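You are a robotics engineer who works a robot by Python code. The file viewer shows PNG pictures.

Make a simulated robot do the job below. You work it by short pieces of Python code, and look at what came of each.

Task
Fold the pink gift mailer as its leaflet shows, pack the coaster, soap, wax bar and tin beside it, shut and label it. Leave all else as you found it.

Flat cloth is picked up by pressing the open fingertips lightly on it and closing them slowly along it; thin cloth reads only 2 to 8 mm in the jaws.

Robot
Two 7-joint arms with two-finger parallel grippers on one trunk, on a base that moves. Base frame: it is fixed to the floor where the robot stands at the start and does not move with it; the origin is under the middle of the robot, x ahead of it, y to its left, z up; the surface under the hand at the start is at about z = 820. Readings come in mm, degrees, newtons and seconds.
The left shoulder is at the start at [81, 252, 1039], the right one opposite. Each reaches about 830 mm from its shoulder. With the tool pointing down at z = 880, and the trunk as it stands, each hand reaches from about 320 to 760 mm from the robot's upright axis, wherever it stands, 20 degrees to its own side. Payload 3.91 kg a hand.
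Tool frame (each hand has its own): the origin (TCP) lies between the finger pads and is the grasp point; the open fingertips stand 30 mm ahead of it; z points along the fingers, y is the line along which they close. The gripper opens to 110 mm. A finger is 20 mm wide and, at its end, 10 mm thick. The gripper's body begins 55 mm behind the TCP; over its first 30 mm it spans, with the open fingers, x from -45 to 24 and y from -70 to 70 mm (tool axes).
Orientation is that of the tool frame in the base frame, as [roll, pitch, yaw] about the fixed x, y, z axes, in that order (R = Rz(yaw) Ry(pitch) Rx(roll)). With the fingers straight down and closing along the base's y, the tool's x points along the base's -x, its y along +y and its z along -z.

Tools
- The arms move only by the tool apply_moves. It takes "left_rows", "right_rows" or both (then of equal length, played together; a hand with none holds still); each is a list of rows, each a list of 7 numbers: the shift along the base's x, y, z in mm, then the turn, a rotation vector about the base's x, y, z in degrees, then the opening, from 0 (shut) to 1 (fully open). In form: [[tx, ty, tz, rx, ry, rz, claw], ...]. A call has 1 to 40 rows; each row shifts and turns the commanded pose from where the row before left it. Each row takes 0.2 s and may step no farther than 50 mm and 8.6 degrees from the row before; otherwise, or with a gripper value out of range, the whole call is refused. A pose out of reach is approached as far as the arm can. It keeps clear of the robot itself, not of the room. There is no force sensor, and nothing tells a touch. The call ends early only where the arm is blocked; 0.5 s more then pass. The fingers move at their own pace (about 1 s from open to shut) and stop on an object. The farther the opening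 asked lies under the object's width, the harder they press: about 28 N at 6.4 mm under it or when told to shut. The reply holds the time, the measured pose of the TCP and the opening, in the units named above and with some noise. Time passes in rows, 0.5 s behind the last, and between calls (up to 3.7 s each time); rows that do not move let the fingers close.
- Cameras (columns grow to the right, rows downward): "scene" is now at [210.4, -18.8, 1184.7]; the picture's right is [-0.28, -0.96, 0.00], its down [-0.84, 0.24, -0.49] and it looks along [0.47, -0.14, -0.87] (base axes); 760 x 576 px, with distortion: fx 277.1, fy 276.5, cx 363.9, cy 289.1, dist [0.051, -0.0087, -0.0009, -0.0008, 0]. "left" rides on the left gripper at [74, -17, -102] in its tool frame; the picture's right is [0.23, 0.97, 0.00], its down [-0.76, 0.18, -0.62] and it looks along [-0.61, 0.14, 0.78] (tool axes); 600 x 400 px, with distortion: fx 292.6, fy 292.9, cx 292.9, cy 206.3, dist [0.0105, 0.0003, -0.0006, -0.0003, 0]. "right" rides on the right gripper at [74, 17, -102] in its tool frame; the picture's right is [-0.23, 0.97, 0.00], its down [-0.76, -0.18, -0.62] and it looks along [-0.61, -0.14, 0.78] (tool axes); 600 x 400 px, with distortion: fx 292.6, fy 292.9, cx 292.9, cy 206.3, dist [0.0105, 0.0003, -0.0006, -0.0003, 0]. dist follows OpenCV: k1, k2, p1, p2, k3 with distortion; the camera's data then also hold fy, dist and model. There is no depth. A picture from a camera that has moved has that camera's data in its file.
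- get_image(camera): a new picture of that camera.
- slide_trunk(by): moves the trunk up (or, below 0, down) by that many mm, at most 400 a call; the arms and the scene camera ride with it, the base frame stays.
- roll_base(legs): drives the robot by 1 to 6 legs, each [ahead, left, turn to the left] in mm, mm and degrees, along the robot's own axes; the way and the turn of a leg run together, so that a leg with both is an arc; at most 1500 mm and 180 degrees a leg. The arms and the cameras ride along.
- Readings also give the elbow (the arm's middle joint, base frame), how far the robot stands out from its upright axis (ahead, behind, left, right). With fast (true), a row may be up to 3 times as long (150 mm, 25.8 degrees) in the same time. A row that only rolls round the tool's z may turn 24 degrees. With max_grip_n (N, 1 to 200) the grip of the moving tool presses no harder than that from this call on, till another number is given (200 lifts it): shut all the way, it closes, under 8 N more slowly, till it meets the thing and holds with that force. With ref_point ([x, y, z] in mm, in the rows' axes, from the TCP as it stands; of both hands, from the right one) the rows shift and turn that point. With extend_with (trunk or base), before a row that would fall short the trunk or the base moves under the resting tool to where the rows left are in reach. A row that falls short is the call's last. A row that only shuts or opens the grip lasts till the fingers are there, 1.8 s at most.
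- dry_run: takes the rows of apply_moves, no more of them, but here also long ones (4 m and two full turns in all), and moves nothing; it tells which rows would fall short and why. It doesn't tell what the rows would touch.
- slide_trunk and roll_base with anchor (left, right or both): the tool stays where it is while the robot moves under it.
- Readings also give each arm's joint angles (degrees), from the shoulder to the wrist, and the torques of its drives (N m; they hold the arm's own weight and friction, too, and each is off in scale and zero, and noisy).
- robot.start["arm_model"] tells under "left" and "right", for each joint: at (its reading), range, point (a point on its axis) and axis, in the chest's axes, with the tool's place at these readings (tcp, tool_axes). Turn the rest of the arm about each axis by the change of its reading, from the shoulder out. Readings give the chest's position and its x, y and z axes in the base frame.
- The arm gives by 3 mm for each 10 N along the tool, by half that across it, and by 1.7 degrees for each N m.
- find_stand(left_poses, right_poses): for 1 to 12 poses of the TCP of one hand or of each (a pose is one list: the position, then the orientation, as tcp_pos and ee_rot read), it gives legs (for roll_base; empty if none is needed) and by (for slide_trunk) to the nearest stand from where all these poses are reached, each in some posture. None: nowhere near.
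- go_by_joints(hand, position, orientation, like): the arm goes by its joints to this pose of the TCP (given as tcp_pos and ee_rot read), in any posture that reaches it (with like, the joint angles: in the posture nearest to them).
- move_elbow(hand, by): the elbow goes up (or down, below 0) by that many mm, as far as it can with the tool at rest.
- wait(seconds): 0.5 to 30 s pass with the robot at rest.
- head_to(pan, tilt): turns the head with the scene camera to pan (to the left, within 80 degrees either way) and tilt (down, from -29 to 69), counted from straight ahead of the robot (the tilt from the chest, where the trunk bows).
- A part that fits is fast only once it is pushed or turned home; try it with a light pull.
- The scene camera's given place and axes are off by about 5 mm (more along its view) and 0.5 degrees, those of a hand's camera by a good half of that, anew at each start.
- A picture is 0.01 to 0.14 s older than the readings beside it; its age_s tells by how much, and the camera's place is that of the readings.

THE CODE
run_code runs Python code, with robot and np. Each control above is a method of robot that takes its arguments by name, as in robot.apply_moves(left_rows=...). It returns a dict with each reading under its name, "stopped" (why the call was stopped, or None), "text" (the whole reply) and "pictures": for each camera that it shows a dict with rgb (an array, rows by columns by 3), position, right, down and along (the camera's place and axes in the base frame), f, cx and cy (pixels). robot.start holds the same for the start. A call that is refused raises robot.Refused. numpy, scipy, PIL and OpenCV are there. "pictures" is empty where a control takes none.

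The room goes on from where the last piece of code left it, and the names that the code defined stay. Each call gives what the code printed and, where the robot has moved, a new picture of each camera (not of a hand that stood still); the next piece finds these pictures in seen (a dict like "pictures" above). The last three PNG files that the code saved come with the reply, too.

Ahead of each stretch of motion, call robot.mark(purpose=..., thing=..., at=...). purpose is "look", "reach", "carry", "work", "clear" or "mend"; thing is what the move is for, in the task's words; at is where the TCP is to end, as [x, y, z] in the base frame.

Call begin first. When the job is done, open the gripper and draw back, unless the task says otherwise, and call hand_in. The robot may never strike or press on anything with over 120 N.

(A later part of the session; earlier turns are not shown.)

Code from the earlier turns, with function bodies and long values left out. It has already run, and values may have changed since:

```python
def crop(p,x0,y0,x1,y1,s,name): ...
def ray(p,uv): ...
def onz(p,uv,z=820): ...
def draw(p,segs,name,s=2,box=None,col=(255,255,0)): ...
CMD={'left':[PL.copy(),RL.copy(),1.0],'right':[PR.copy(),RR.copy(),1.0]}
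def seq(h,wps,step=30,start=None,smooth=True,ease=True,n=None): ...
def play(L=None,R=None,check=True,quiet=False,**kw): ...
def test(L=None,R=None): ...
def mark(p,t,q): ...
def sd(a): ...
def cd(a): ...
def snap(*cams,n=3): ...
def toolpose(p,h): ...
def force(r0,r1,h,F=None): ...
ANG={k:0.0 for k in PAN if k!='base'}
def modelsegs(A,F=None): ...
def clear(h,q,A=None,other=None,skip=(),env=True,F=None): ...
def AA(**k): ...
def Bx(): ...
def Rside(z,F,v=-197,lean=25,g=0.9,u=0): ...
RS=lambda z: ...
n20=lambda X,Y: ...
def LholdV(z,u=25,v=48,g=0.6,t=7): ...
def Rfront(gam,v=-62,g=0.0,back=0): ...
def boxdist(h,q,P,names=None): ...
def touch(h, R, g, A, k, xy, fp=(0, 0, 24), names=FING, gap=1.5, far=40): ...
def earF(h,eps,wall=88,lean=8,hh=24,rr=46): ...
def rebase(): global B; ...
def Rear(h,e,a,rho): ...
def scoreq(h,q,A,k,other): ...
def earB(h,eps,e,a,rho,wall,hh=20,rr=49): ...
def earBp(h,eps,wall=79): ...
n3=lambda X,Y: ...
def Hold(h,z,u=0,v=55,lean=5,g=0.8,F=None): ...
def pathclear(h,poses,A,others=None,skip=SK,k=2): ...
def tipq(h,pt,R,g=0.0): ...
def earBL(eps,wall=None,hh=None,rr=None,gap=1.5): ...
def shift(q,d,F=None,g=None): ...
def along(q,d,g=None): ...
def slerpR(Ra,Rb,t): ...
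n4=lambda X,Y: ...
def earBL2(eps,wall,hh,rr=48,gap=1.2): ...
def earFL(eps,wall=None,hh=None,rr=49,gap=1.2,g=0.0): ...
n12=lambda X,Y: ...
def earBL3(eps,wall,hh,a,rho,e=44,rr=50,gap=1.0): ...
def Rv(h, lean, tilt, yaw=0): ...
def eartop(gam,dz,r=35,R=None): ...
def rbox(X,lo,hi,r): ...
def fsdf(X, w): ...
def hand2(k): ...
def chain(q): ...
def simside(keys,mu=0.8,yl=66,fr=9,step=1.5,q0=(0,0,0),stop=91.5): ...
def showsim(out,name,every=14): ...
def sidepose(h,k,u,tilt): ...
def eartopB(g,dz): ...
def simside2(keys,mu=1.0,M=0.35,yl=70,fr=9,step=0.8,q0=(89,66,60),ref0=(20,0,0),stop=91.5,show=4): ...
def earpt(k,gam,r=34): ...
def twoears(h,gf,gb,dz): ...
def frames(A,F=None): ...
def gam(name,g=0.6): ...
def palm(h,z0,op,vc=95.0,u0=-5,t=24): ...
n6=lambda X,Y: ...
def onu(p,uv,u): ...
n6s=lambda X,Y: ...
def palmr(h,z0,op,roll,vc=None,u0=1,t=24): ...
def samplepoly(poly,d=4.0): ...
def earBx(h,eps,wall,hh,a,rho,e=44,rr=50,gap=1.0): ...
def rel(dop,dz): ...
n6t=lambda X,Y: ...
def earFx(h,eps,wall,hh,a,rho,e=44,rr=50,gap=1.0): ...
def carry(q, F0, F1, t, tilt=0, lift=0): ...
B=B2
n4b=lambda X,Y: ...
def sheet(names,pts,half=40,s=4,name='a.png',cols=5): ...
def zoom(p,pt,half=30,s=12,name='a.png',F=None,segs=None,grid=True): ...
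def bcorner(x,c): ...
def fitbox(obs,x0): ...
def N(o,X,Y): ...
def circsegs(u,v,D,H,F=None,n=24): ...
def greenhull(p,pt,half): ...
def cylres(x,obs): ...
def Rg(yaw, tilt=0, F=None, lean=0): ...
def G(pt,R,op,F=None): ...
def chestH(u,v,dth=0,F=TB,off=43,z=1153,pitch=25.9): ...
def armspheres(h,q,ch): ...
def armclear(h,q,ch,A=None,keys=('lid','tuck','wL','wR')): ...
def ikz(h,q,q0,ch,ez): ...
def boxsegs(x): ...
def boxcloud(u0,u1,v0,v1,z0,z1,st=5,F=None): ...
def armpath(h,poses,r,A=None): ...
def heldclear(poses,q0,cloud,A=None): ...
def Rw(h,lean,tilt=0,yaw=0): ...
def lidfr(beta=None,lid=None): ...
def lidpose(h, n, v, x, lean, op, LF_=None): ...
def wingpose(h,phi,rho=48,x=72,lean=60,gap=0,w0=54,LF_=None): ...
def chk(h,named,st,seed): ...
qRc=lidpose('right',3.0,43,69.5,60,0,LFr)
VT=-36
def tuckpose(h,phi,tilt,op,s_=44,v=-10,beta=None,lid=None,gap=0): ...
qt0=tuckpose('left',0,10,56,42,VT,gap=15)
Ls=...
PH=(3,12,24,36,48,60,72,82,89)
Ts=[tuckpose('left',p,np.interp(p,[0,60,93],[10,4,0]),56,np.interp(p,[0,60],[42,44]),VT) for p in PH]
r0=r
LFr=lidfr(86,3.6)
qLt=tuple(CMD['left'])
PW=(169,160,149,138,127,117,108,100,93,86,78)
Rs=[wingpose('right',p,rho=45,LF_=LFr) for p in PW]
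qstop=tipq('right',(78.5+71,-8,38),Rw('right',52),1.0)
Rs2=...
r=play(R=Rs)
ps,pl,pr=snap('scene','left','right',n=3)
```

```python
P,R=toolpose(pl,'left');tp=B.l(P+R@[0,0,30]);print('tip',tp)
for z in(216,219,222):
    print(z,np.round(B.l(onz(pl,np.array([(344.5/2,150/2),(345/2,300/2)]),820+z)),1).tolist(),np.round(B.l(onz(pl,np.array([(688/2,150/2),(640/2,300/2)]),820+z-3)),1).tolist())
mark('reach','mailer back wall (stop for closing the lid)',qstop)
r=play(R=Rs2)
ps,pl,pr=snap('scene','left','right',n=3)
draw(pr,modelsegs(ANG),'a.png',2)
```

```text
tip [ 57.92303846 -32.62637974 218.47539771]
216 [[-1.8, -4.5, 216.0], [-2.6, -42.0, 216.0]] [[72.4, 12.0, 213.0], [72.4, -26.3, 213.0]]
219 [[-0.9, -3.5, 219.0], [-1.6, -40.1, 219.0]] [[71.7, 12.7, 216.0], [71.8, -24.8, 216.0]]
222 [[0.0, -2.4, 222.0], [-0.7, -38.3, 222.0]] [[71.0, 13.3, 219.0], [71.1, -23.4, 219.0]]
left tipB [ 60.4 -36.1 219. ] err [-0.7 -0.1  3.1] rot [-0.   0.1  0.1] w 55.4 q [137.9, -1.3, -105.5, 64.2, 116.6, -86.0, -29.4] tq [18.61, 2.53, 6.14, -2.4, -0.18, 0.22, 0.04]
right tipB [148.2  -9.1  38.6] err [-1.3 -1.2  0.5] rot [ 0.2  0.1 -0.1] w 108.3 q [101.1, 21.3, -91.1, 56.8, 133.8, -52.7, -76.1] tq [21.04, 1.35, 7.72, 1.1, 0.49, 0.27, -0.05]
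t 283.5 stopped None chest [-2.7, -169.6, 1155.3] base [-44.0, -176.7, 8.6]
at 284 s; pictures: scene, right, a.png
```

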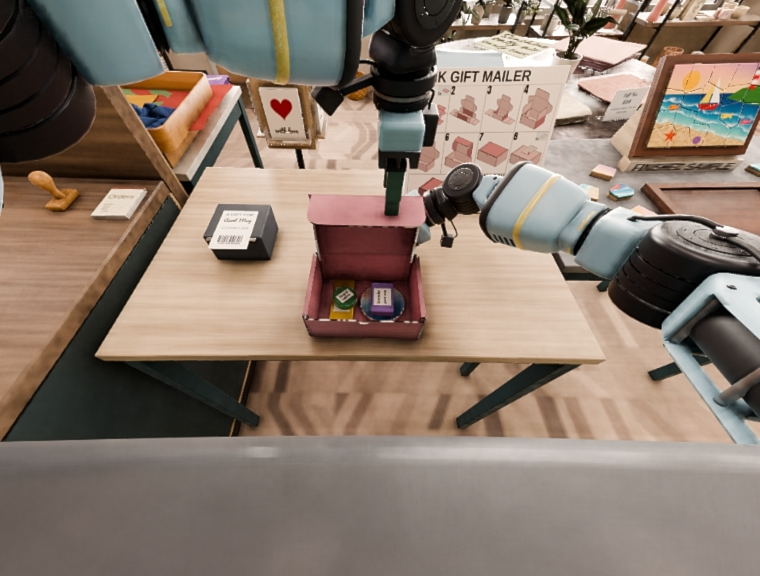

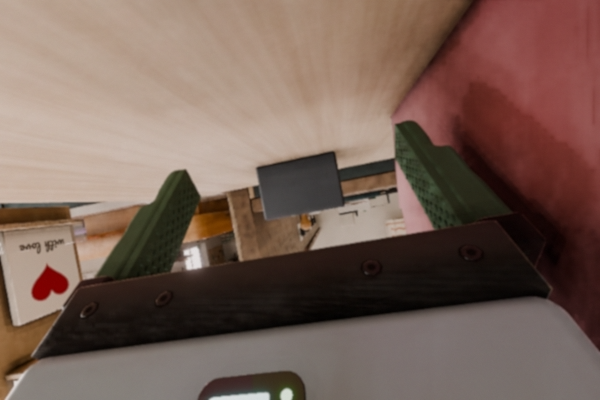

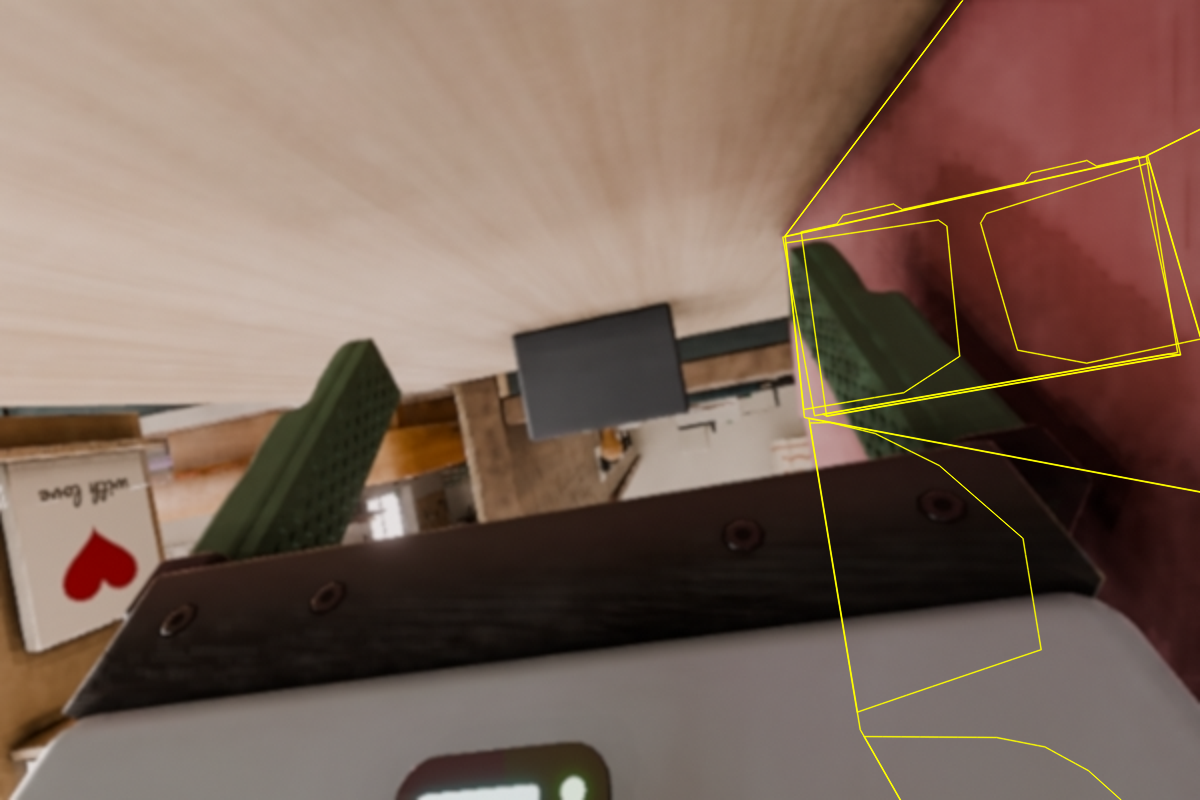

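```python
H0=np.array([74.8,VT,79.5])
def t2pose(alpha,rr,tilt,op=56,H=None):
    H=H0 if H is None else H
    C=H+rr*np.array([-sd(alpha),0,cd(alpha)]);R=Rw('left',0,tilt);yb=np.array([cd(tilt),0,sd(tilt)])
    return tipq('left',C+yb*op/2,R,op/110)
q=CMD['left'];print(B.l(q[0]+q[1]@[0,0,30]),B.l(t2pose(17,142.6,0.4)[0]+t2pose(17,142.6,0.4)[1]@[0,0,30]))
TH=(2,6,12,19,26,33,40,45,49)
Ts=[t2pose(17+t,142.6-1.2*t/49,0.4+0.53*t) for t in TH]
pathclear('left',Ts,[AA(lid=4+t,tuck=90) for t in TH],others=[qstop],skip=(),k=3)
r0=r
mark('work','mailer lid closed',t2pose(17+68,135,38))
r=play(L=Ts);print(force(r0,r,'left'),force(r0,r,'right'))
ps,pl,pr=snap('scene','left','right',n=4)
A=AA(lid=54,tuck=89)
draw(ps,modelsegs(A),'b.png',4,(220,130,500,350));draw(pl,modelsegs(A),'a.png',2);draw(pr,modelsegs(A),'c.png',2)
```

```text
[ 61.17046742 -36.         215.89392307] [ 61.10711257 -36.         216.06453349]
0 [ 56. -36. 215.] 0.51 [(2.9, 'f-tip', 'tuck'), (14.5, 'f+tip', 'lid'), (14.5, 'f+tip', 'tuck')]
1 [ 47. -36. 212.] 0.51 [(2.9, 'f-tip', 'tuck'), (14.3, 'f+tip', 'lid'), (14.3, 'f+tip', 'tuck')]
2 [ 34. -36. 207.] 0.51 [(2.7, 'f-tip', 'tuck'), (14.2, 'f+tip', 'lid'), (14.3, 'f+tip', 'tuck')]
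3 [ 19. -36. 200.] 0.51 [(2.6, 'f-tip', 'tuck'), (13.7, 'f+tip', 'lid'), (14.4, 'f+tip', 'tuck')]
4 [  5. -36. 190.] 0.51 [(2.5, 'f-tip', 'tuck'), (13.2, 'f+tip', 'lid'), (14.7, 'f+tip', 'tuck')]
5 [ -7. -36. 179.] 0.51 [(2.4, 'f-tip', 'tuck'), (12.5, 'f+tip', 'lid'), (15.2, 'f+tip', 'tuck')]
6 [-18. -36. 167.] 0.51 [(2.3, 'f-tip', 'tuck'), (11.5, 'f+tip', 'lid'), (15.8, 'f+tip', 'tuck')]
7 [-25. -36. 157.] 0.51 [(2.2, 'f-tip', 'tuck'), (11.0, 'f+tip', 'lid'), (16.3, 'f+tip', 'tuck')]
8 [-29. -36. 149.] 0.51 [(2.1, 'f-tip', 'tuck'), (10.1, 'f+tip', 'lid'), (16.8, 'f+tip', 'tuck')]
left tipB [-31.4 -35.7 150.6] err [-2.1  0.5  1.2] rot [-0.4  0.1 -0.1] w 55.4 q [148.5, 1.4, -115.4, 110.8, 86.9, -63.4, 18.0] tq [15.2, 3.5, 5.85, -2.9, -0.58, -0.02, 0.1]
right tipB [148.6  -9.4  38.7] err [-1.  -1.4  0.6] rot [ 0.2  0.1 -0.1] w 108.3 q [101.3, 21.3, -91.1, 56.9, 133.8, -52.8, -76.0] tq [20.98, 0.99, 8.01, 0.7, 0.57, 0.21, -0.12]
t 285.8 stopped None chest [-1.4, -168.1, 1156.2] base [-44.0, -176.7, 8.6]
[ 4.2 -0.4 -5.8] [0.  0.1 0.1]
at 286 s; pictures: scene, left, b.png, a.png, c.png
```

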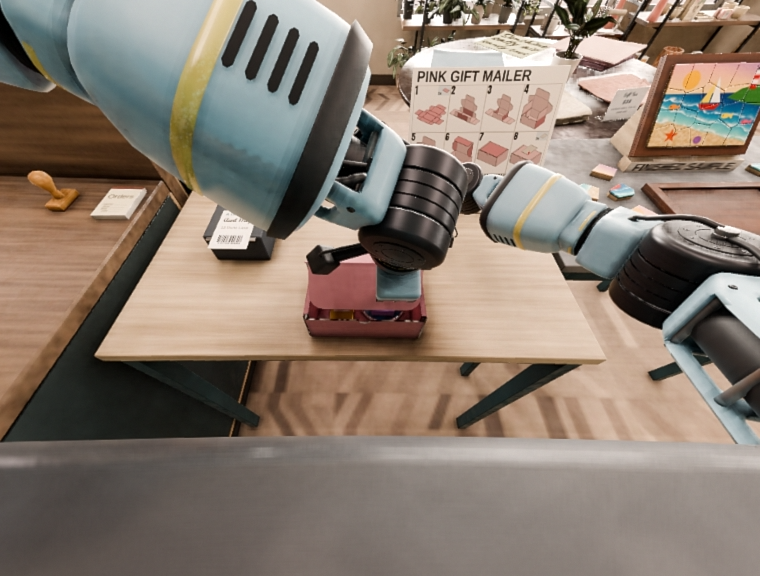

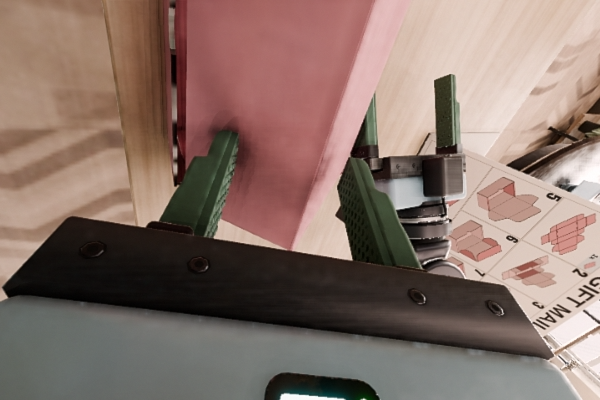

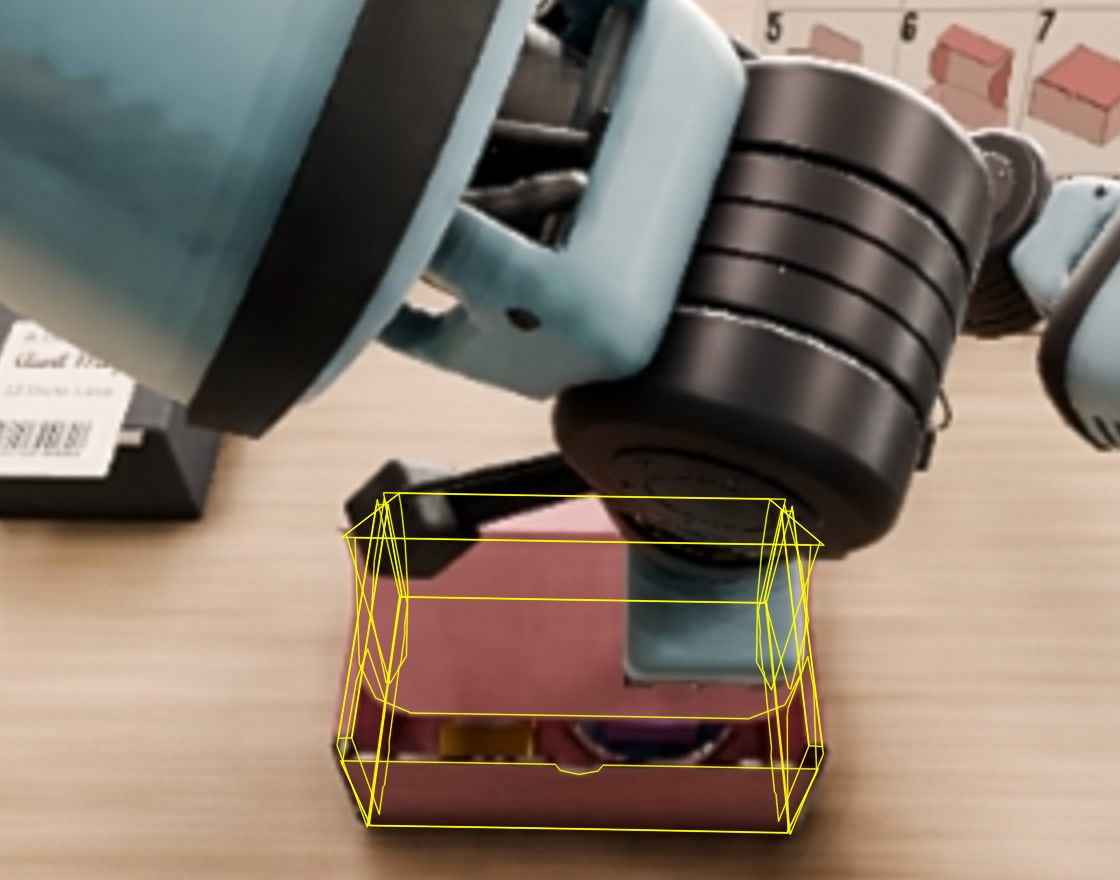

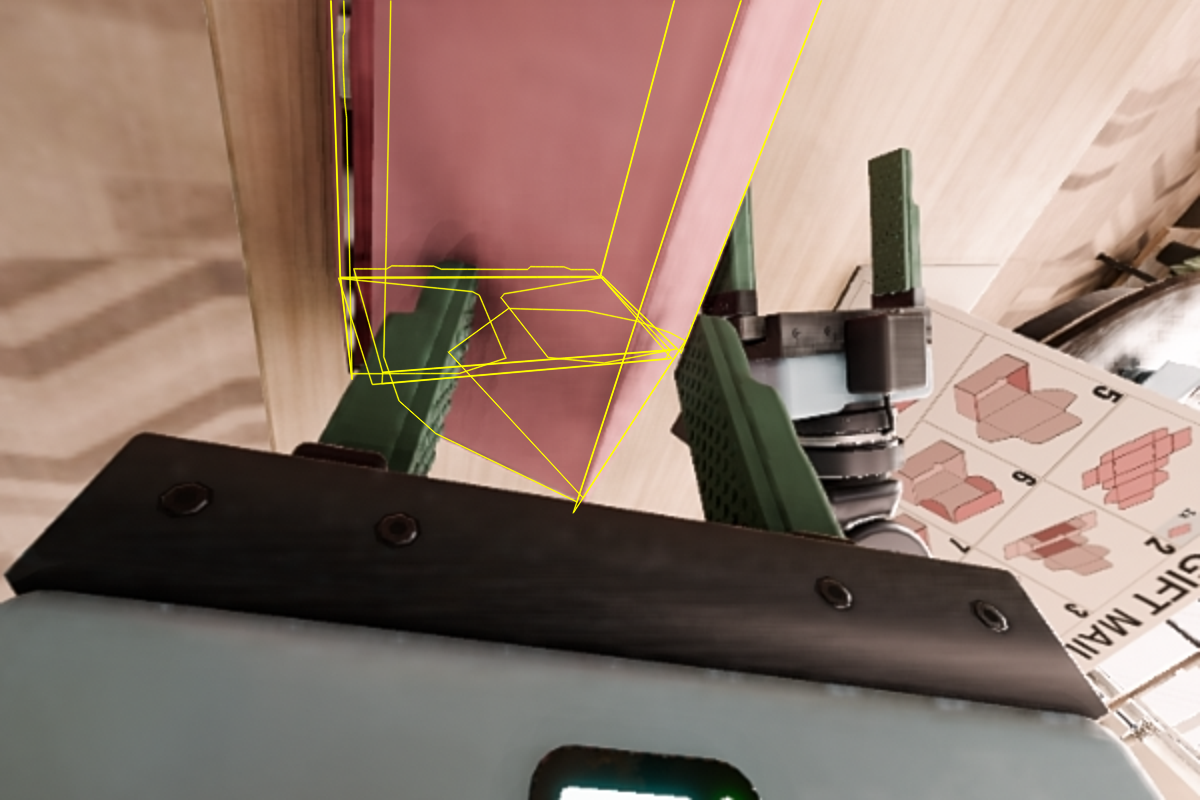

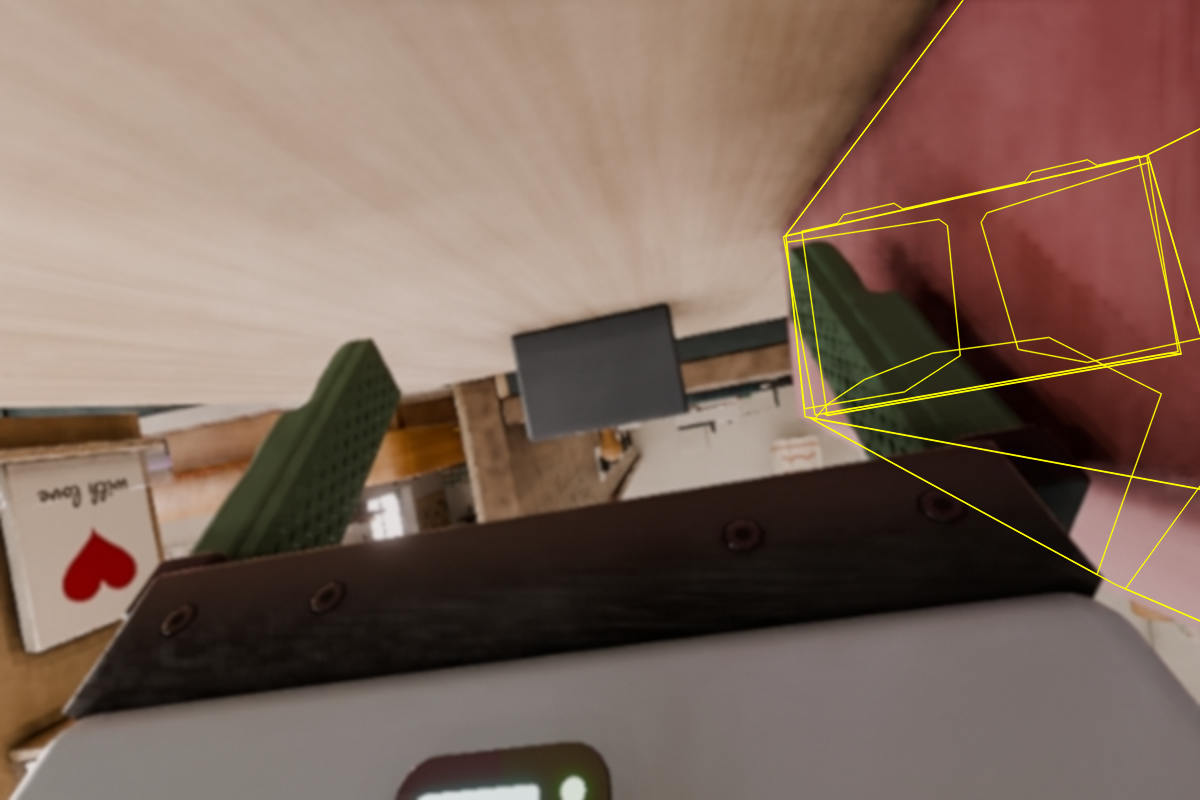

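```python
def uz(obs):
    A_=[];b=[]
    for p,uv in obs:
        d=ray(p,np.array([uv],float))[0]@B.R;o=B.l(np.array(p['position']));n=np.array([-d[2],d[0]]);n/=np.linalg.norm(n);A_.append(n);b.append(n@o[[0,2]])
    return np.round(np.linalg.lstsq(np.array(A_),np.array(b),rcond=None)[0],1)
crop(pl,150,0,230,200,6,'a.png');crop(ps,300,250,380,345,10,'b.png');gam('a.png',0.7);gam('b.png',0.7)
print(B.l(np.array(pl['position'])),B.l(np.array(ps['position'])))
oS=(220,130,4);o2=(0,0,2)
print('edge',uz([(pl,N(o2,374,100)),(ps,N(oS,500,713))]),'crease',uz([(pl,N(o2,745,0)),(ps,N(oS,520,531))]),'front top',uz([(pl,N(o2,343,60)),(ps,N(oS,500,762))]))
```

```text
[-105.11526699   41.47118439  262.46798837] [-302.30483648   -1.51977479  490.47194615]
edge [-77.8 121.2] crease [-88.2 241.6] front top [-77.8  81.8]
at 286 s; pictures: a.png, b.png
```

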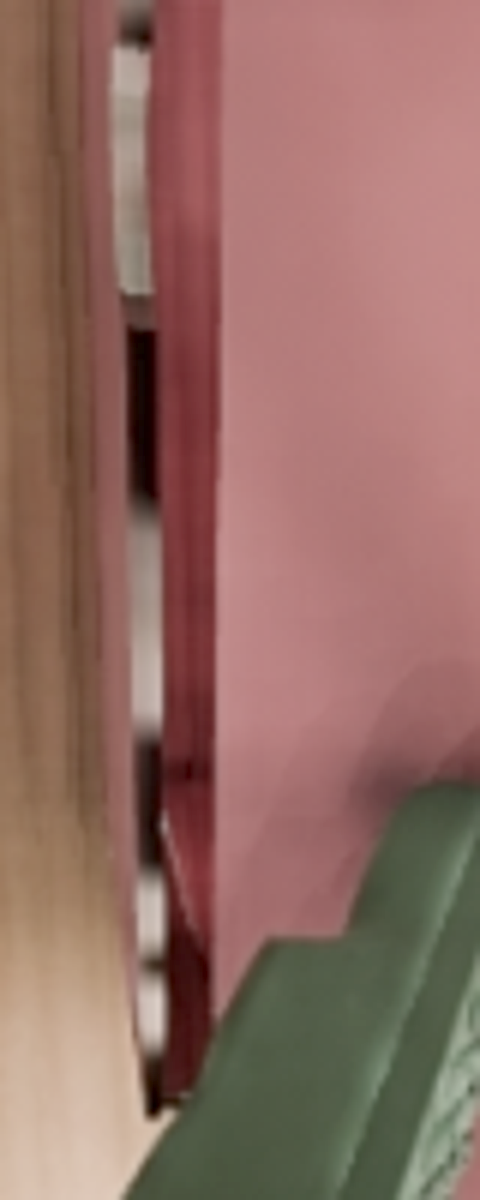

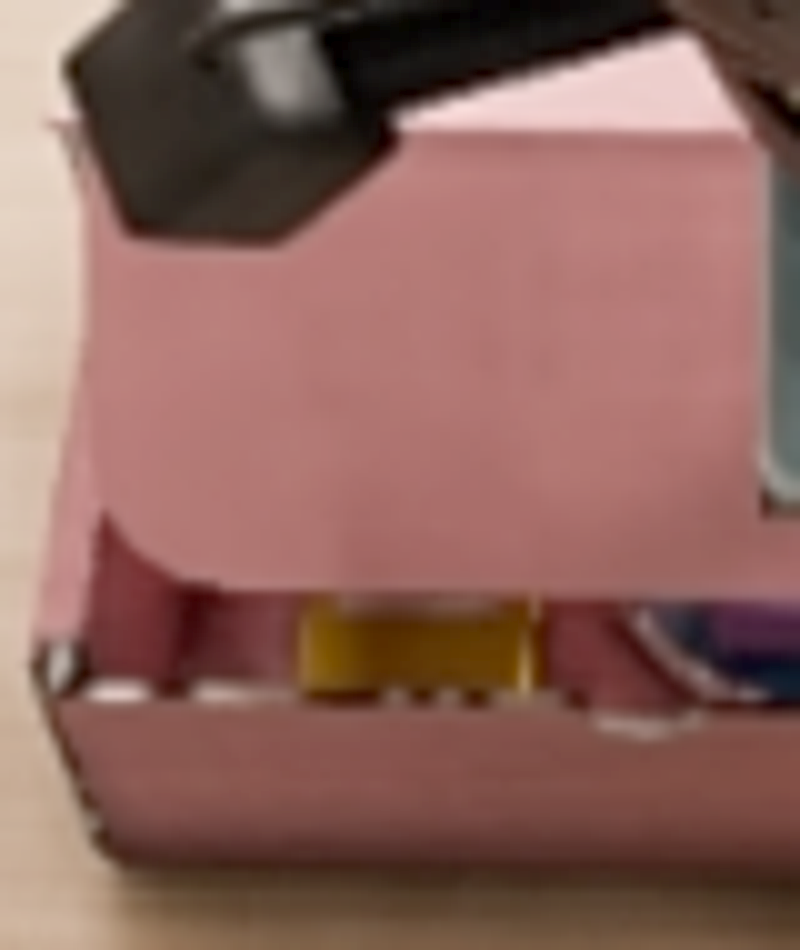

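```python
Ts=[t2pose(a,rr,t) for a,rr,t in((67.5,139.5,27.5),(70,136.8,29.5),(72.5,134.8,31.3),(73.8,134.2,32))]
r=play(L=Ts);print(force(r0,r,'left'),force(r0,r,'right'))
ps,pl=snap('scene','left',n=4)
crop(pl,150,0,230,200,6,'a.png');crop(ps,300,250,380,345,10,'b.png');gam('a.png',0.7);gam('b.png',0.7)
```

```text
left tipB [-32.3 -35.3 134.4] err [-1.8  0.7  2.7] rot [-0.1  0.3  0. ] w 55.3 q [148.3, -1.4, -118.2, 114.0, 78.1, -63.6, 27.3] tq [14.06, 3.74, 5.19, -2.78, -0.75, -0.2, 0.06]
right tipB [148.6  -9.4  38.8] err [-0.9 -1.5  0.7] rot [ 0.2  0.1 -0. ] w 107.9 q [101.3, 21.2, -91.1, 56.7, 133.9, -52.9, -76.1] tq [20.6, 0.82, 7.97, 1.44, 0.67, -0.05, -0.09]
t 287.0 stopped None chest [-1.5, -168.1, 1156.2] base [-44.0, -176.7, 8.6]
[ 6.3 -0.4 -8.4] [-1.5  0.2  0.4]
at 287 s; pictures: scene, left, a.png, b.png
```

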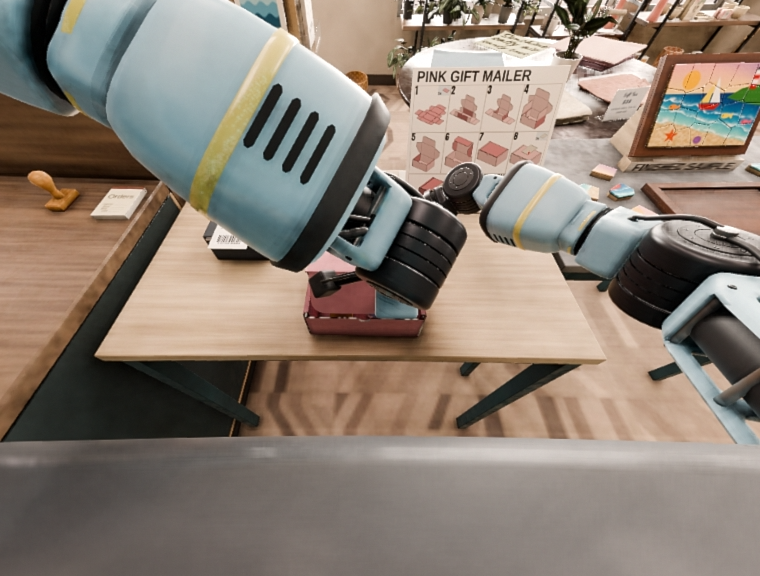

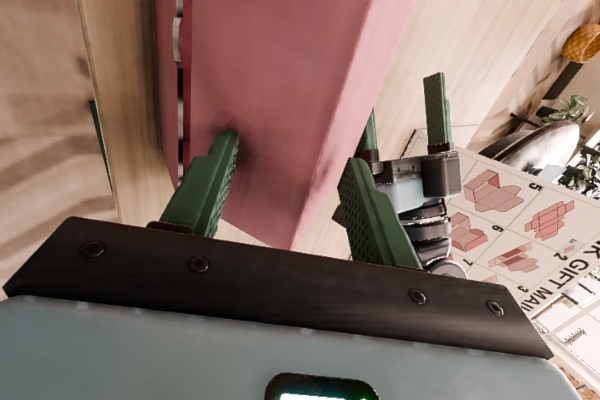

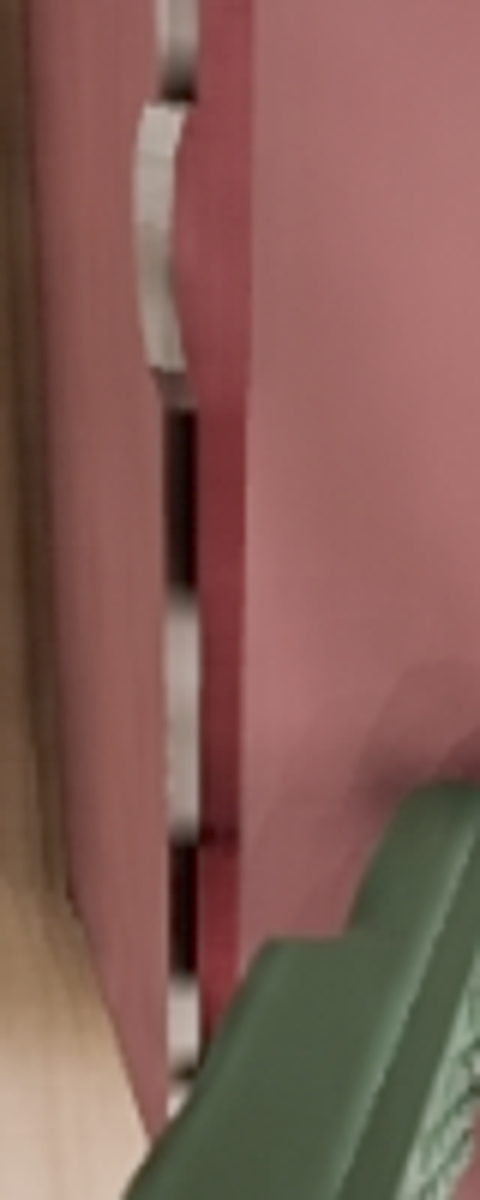

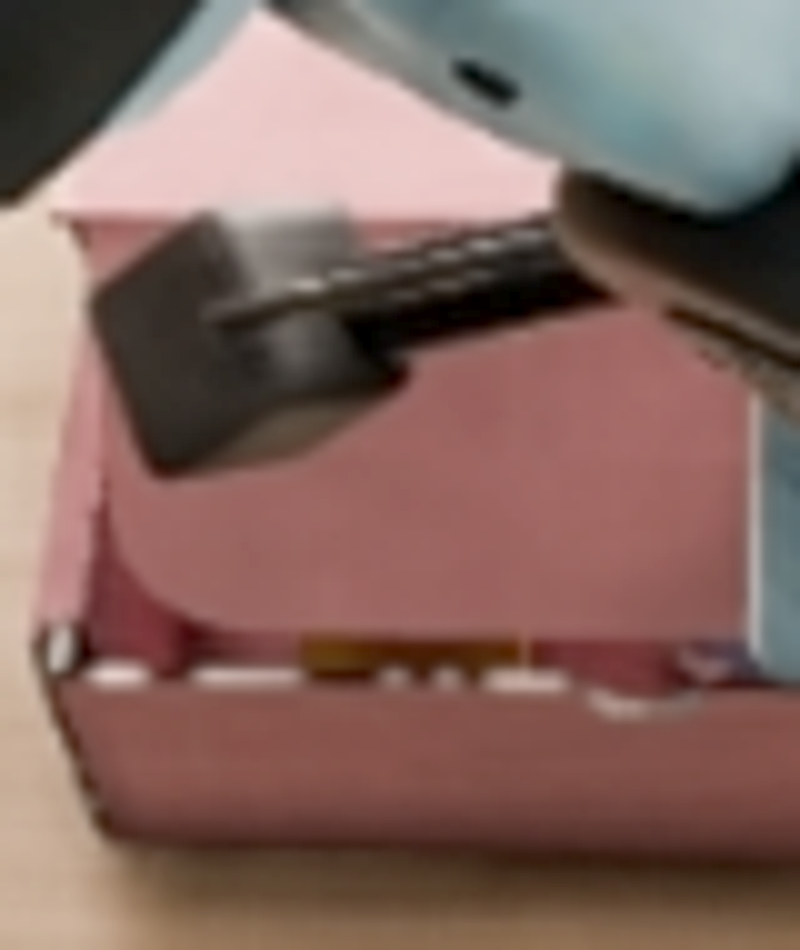

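```python
oa=(150,0,6);ob_=(300,250,10)
print('edge',uz([(pl,N(oa,246,500)),(ps,N(ob_,450,636))]),'front top centre',uz([(pl,N(oa,182,500)),(ps,N(ob_,450,681))]))
print('crease (on radius 135 about the hinge):')
d=ray(ps,np.array([N(ob_,450,219)]))[0]@B.R;o=B.l(np.array(ps['position']))
for z in(150,155,160): print(np.round(o+d*(z-o[2])/d[2],1), np.hypot(*(o+d*(z-o[2])/d[2]-[77.5,0,81.5])[[0,2]]))
P,R=toolpose(pl,'left');print('contact',B.l(P+R@[0,-27.65,30]))
```

```text
edge [-76.  101.7] front top centre [-77.   88.8]
crease (on radius 135 about the hinge):
[-28.3  32.2 150. ] 126.0094490446292
[-32.3  31.7 155. ] 132.12101228821555
[-36.3  31.2 160. ] 138.26041370350825
contact [-56.53040552 -33.77215903 116.70021579]
at 287 s; pictures: none, as the robot has not moved
```

```python
Ts=[t2pose(a,rr,t) for a,rr,t in((74.3,132,32.3),(76,131.4,33.3),(79,131.4,35),(82,131.8,36.5))]
r=play(L=Ts);print(force(r0,r,'left'),force(r0,r,'right'))
ps,pl=snap('scene','left',n=4)
crop(pl,140,0,380,260,4,'a.png');crop(ps,300,250,380,345,10,'b.png');gam('a.png',0.7);gam('b.png',0.7)
```

```text
left tipB [-33.9 -36.6 116.7] err [-0.6 -0.6  2.3] rot [0.1 0.3 0. ] w 55.3 q [147.6, -4.8, -121.1, 116.0, 70.8, -64.5, 35.5] tq [15.26, 3.88, 5.64, -2.68, -0.87, -0.22, 0.13]
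right tipB [149.2  -9.   39. ] err [-0.3 -1.   0.9] rot [ 0.2  0.1 -0.1] w 107.8 q [101.1, 21.1, -91.1, 56.4, 133.9, -53.1, -76.3] tq [20.98, 0.16, 7.48, 1.72, 0.58, -0.01, -0.07]
t 288.1 stopped None chest [-0.6, -170.0, 1156.9] base [-44.0, -176.7, 8.6]
[ 5.2 -0.5 -5.4] [-1.3  1.  -0. ]
at 288 s; pictures: scene, left, a.png, b.png
```

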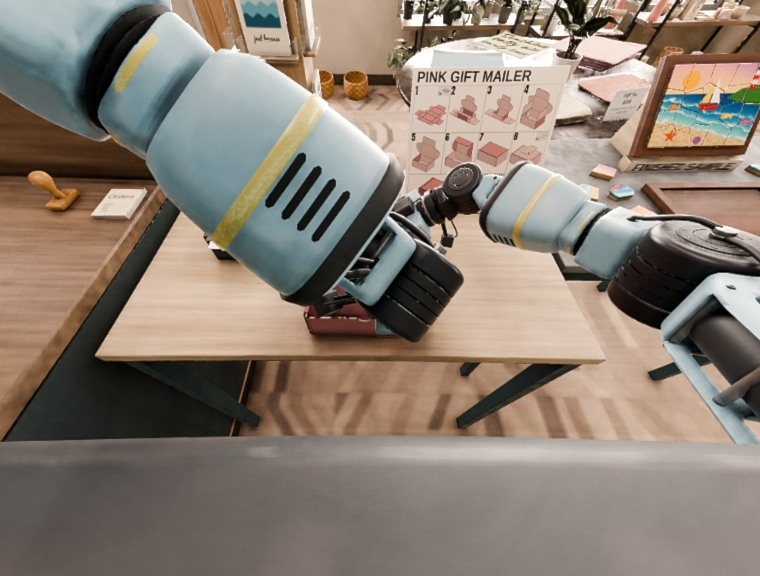

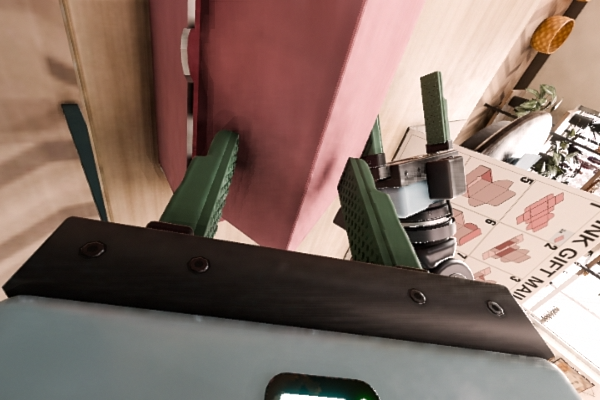

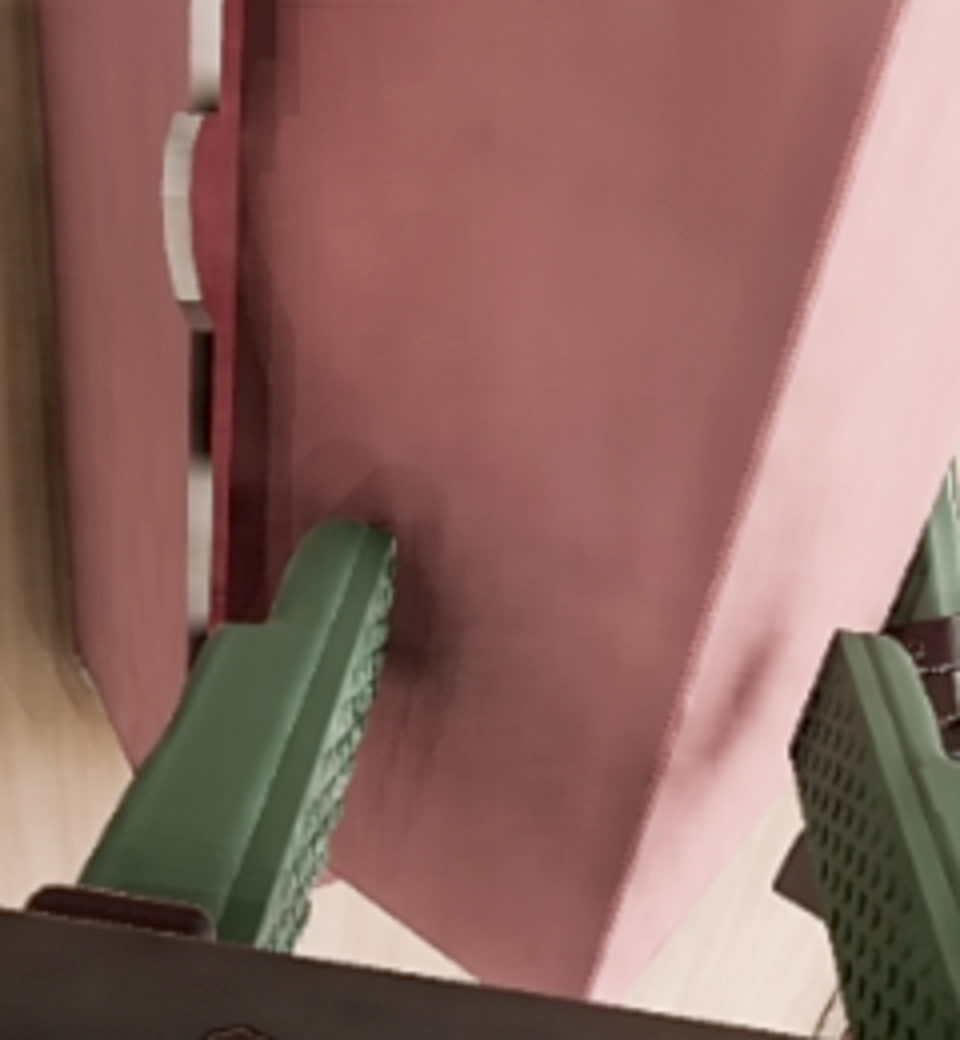

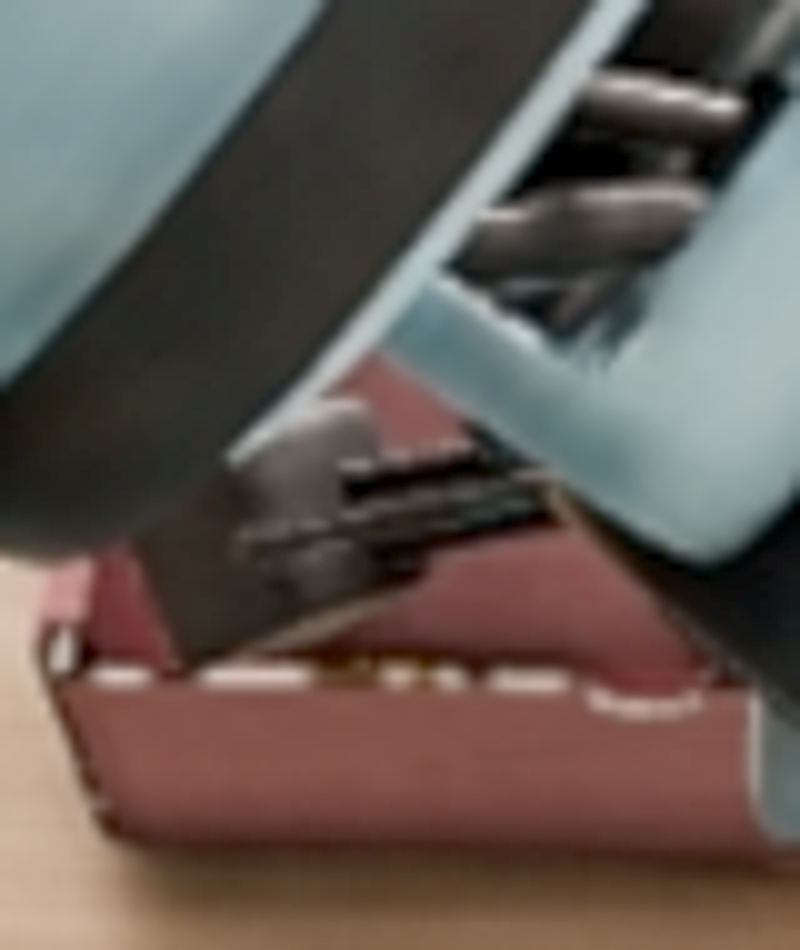

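```python
def bpose(u,z,tilt,op=56):
    R=Rw('left',0,tilt);yb=np.array([cd(tilt),0,sd(tilt)])
    return tipq('left',np.array([u,VT,z])-yb*op/2,R,op/110)
Ts=[t2pose(83.5,131.8,33.5),t2pose(84.8,131.8,29),t2pose(85.7,131.8,24),bpose(-5.6,109.5,18),bpose(-5.9,106,12),bpose(-6.5,101.5,6),bpose(-7.2,95,1),bpose(-7.8,89,-2.5),bpose(-8,84,-4)]
for q in Ts: print(np.round(B.l(q[0]+q[1]@[0,-28,30]),1),np.round(B.l(q[0]+q[1]@[0,-38,30]),1),np.round(B.l(q[0]+q[1]@[0,28,30]),1))
mark('work','mailer lid pressed shut',bpose(-8,80,-4))
r=play(L=Ts);print(force(r0,r,'left'),force(r0,r,'right'))
ps,pl,pr=snap('scene','left','right',n=4)
A=AA(lid=92,tuck=82,du=3)
draw(pl,modelsegs(A),'a.png',2);crop(ps,280,230,460,350,6,'b.png');gam('b.png',0.7)
```

```text
[-56.2 -36.   94.4] [-64.5 -36.   88.9] [ -9.5 -36.  125.3]
[-56.5 -36.   91.4] [-65.2 -36.   86.6] [ -7.5 -36.  118.6]
[-56.6 -36.   89.4] [-65.8 -36.   85.3] [ -5.5 -36.  112.2]
[-58.9 -36.   92.2] [-68.4 -36.   89.1] [ -5.6 -36.  109.5]
[-60.7 -36.   94.4] [-70.5 -36.   92.3] [ -5.9 -36.  106. ]
[-62.2 -36.   95.6] [-72.1 -36.   94.6] [ -6.5 -36.  101.5]
[-63.2 -36.   94. ] [-73.2 -36.   93.8] [ -7.2 -36.   95. ]
[-63.7 -36.   91.4] [-73.7 -36.   91.9] [ -7.8 -36.   89. ]
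[-63.9 -36.   87.9] [-73.8 -36.   88.6] [ -8. -36.  84.]
left tipB [-37.3 -35.9  86.8] err [-1.4  0.1  0.8] rot [ 0.   0.1 -0.1] w 54.7 q [132.6, 2.8, -112.7, 89.9, 112.1, -70.0, -12.1] tq [17.72, 1.64, 7.54, -2.14, -0.12, 0.09, 0.02]
right tipB [149.1  -8.8  38.9] err [-0.5 -0.9  0.8] rot [ 0.2  0.1 -0.2] w 108.6 q [102.5, 21.5, -92.9, 57.5, 135.5, -52.1, -76.3] tq [20.83, 1.19, 8.17, 0.49, 0.58, 0.16, -0.11]
t 290.2 stopped None chest [-1.0, -169.7, 1153.7] base [-44.0, -176.7, 8.6]
[-1.1 -0.6  0.3] [-0.1 -0.3  0.2]
at 290 s; pictures: scene, left, a.png, b.png
```

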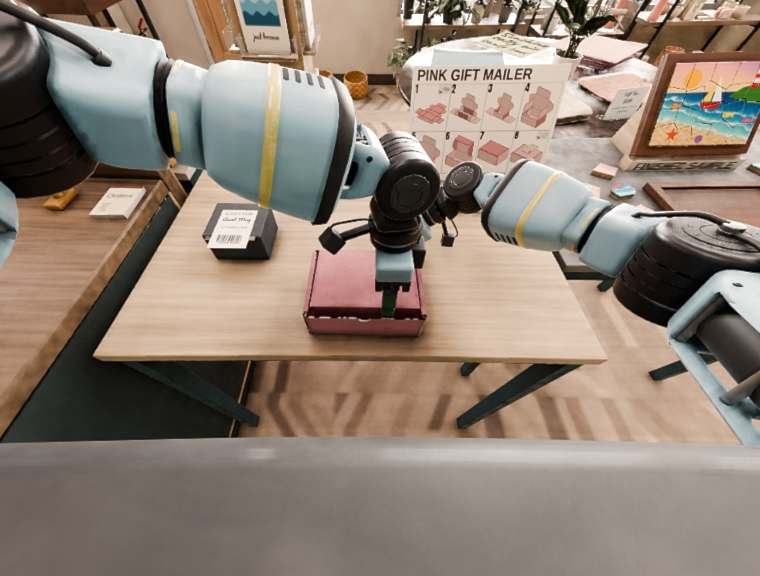

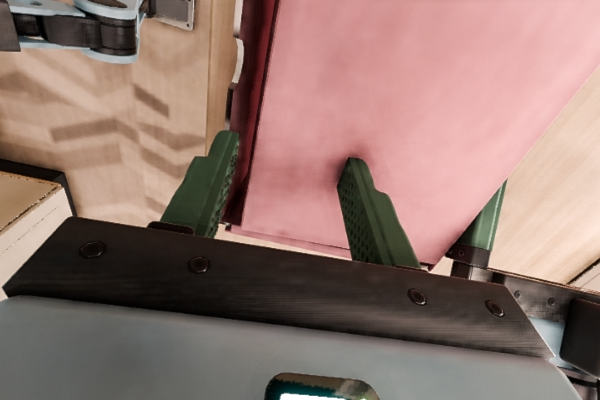

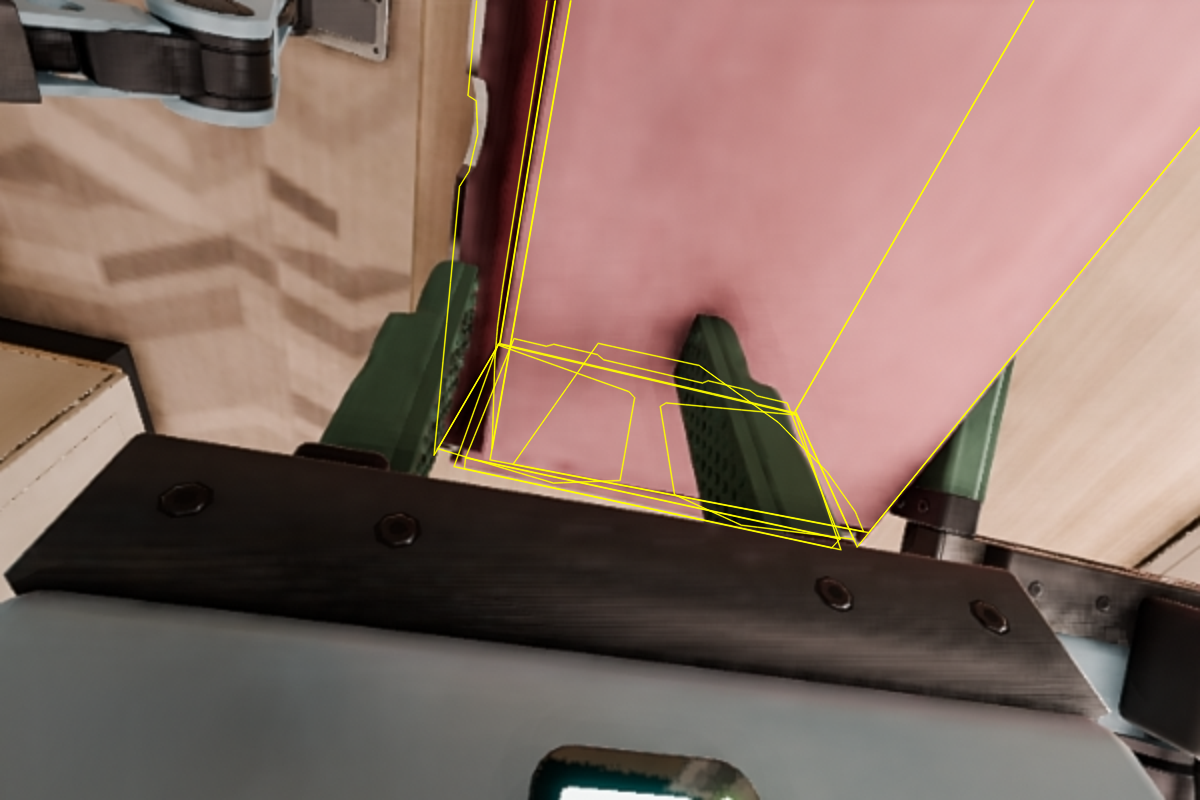

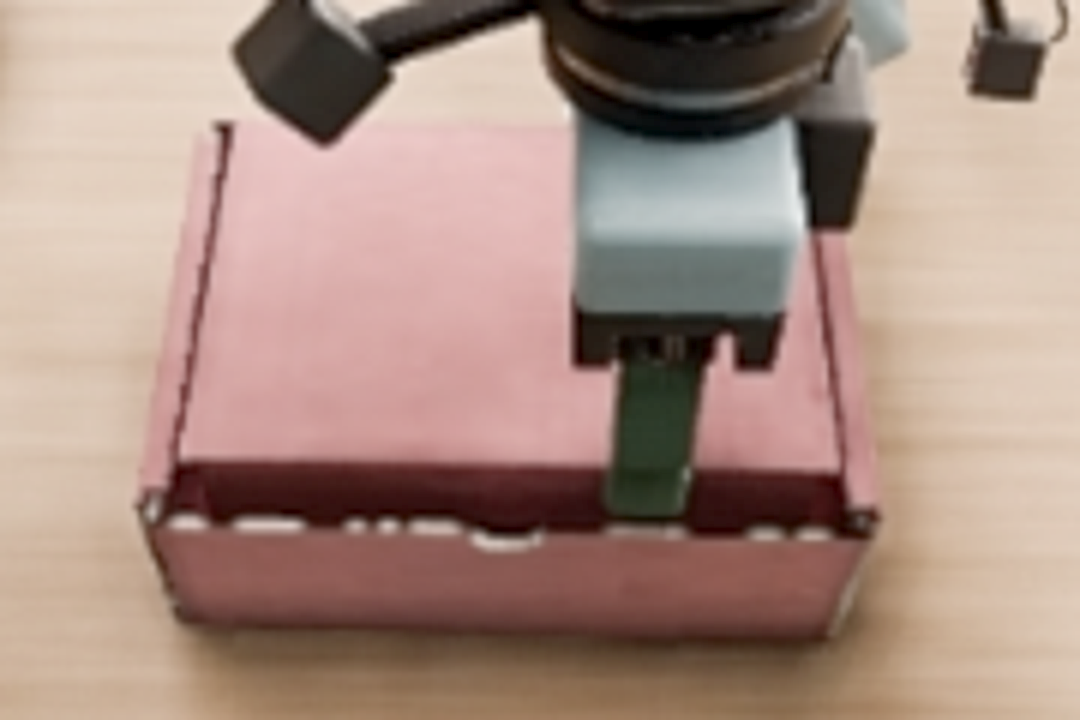

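```python
r=play(L=[bpose(-8,82,-4),bpose(-8,80.3,-4),bpose(-8,80.3,-4)]);print(force(r0,r,'left'))
pl1,ps1=snap('left','scene',n=3)
mark('clear','mailer lid',bpose(-8,102,-2))
r=play(L=[bpose(-8,83,-4),bpose(-8,88,-4),bpose(-8,95,-3),bpose(-8,102,-2)])
ps,pl,pr=snap('scene','left','right',n=4)
crop(ps1,280,230,460,350,6,'a.png');gam('a.png',0.7);crop(ps,280,230,460,350,6,'b.png');gam('b.png',0.7);crop(pl,0,0,600,300,2,'c.png')
```

```text
left tipB [-36.  -37.   84.5] err [-0.1 -1.   2.2] rot [-0.  -0.1 -0.1] w 55.0 q [132.3, 2.8, -112.9, 90.0, 111.6, -69.5, -11.9] tq [17.08, 0.64, 6.93, -1.53, -0.08, 0.21, 0.08]
right tipB [149.1  -8.9  38.9] err [-0.5 -1.   0.8] rot [ 0.2  0.1 -0.2] w 108.6 q [102.5, 21.5, -92.9, 57.4, 135.5, -52.1, -76.3] tq [20.86, 0.51, 8.01, 0.72, 0.57, 0.23, -0.09]
t 291.0 stopped None chest [-1.1, -169.7, 1153.7] base [-44.0, -176.7, 8.6]
[-1.7 -1.3 -2. ]
left tipB [-37.2 -35.8 104.6] err [-1.2  0.2  1.6] rot [ 0.1  0.2 -0.1] w 55.3 q [134.4, 3.0, -112.5, 91.4, 111.7, -69.6, -10.8] tq [17.71, 2.03, 7.77, -1.72, 0.13, 0.04, -0.02]
right tipB [149.2  -8.7  38.6] err [-0.4 -0.8  0.5] rot [ 0.2  0.1 -0.3] w 108.6 q [101.8, 21.2, -92.8, 56.7, 135.7, -52.3, -76.9] tq [21.02, 0.77, 7.7, 1.08, 0.53, 0.26, -0.05]
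t 292.4 stopped None chest [-0.4, -170.6, 1156.7] base [-44.0, -176.7, 8.6]
at 292 s; pictures: scene, left, a.png, b.png, c.png
```

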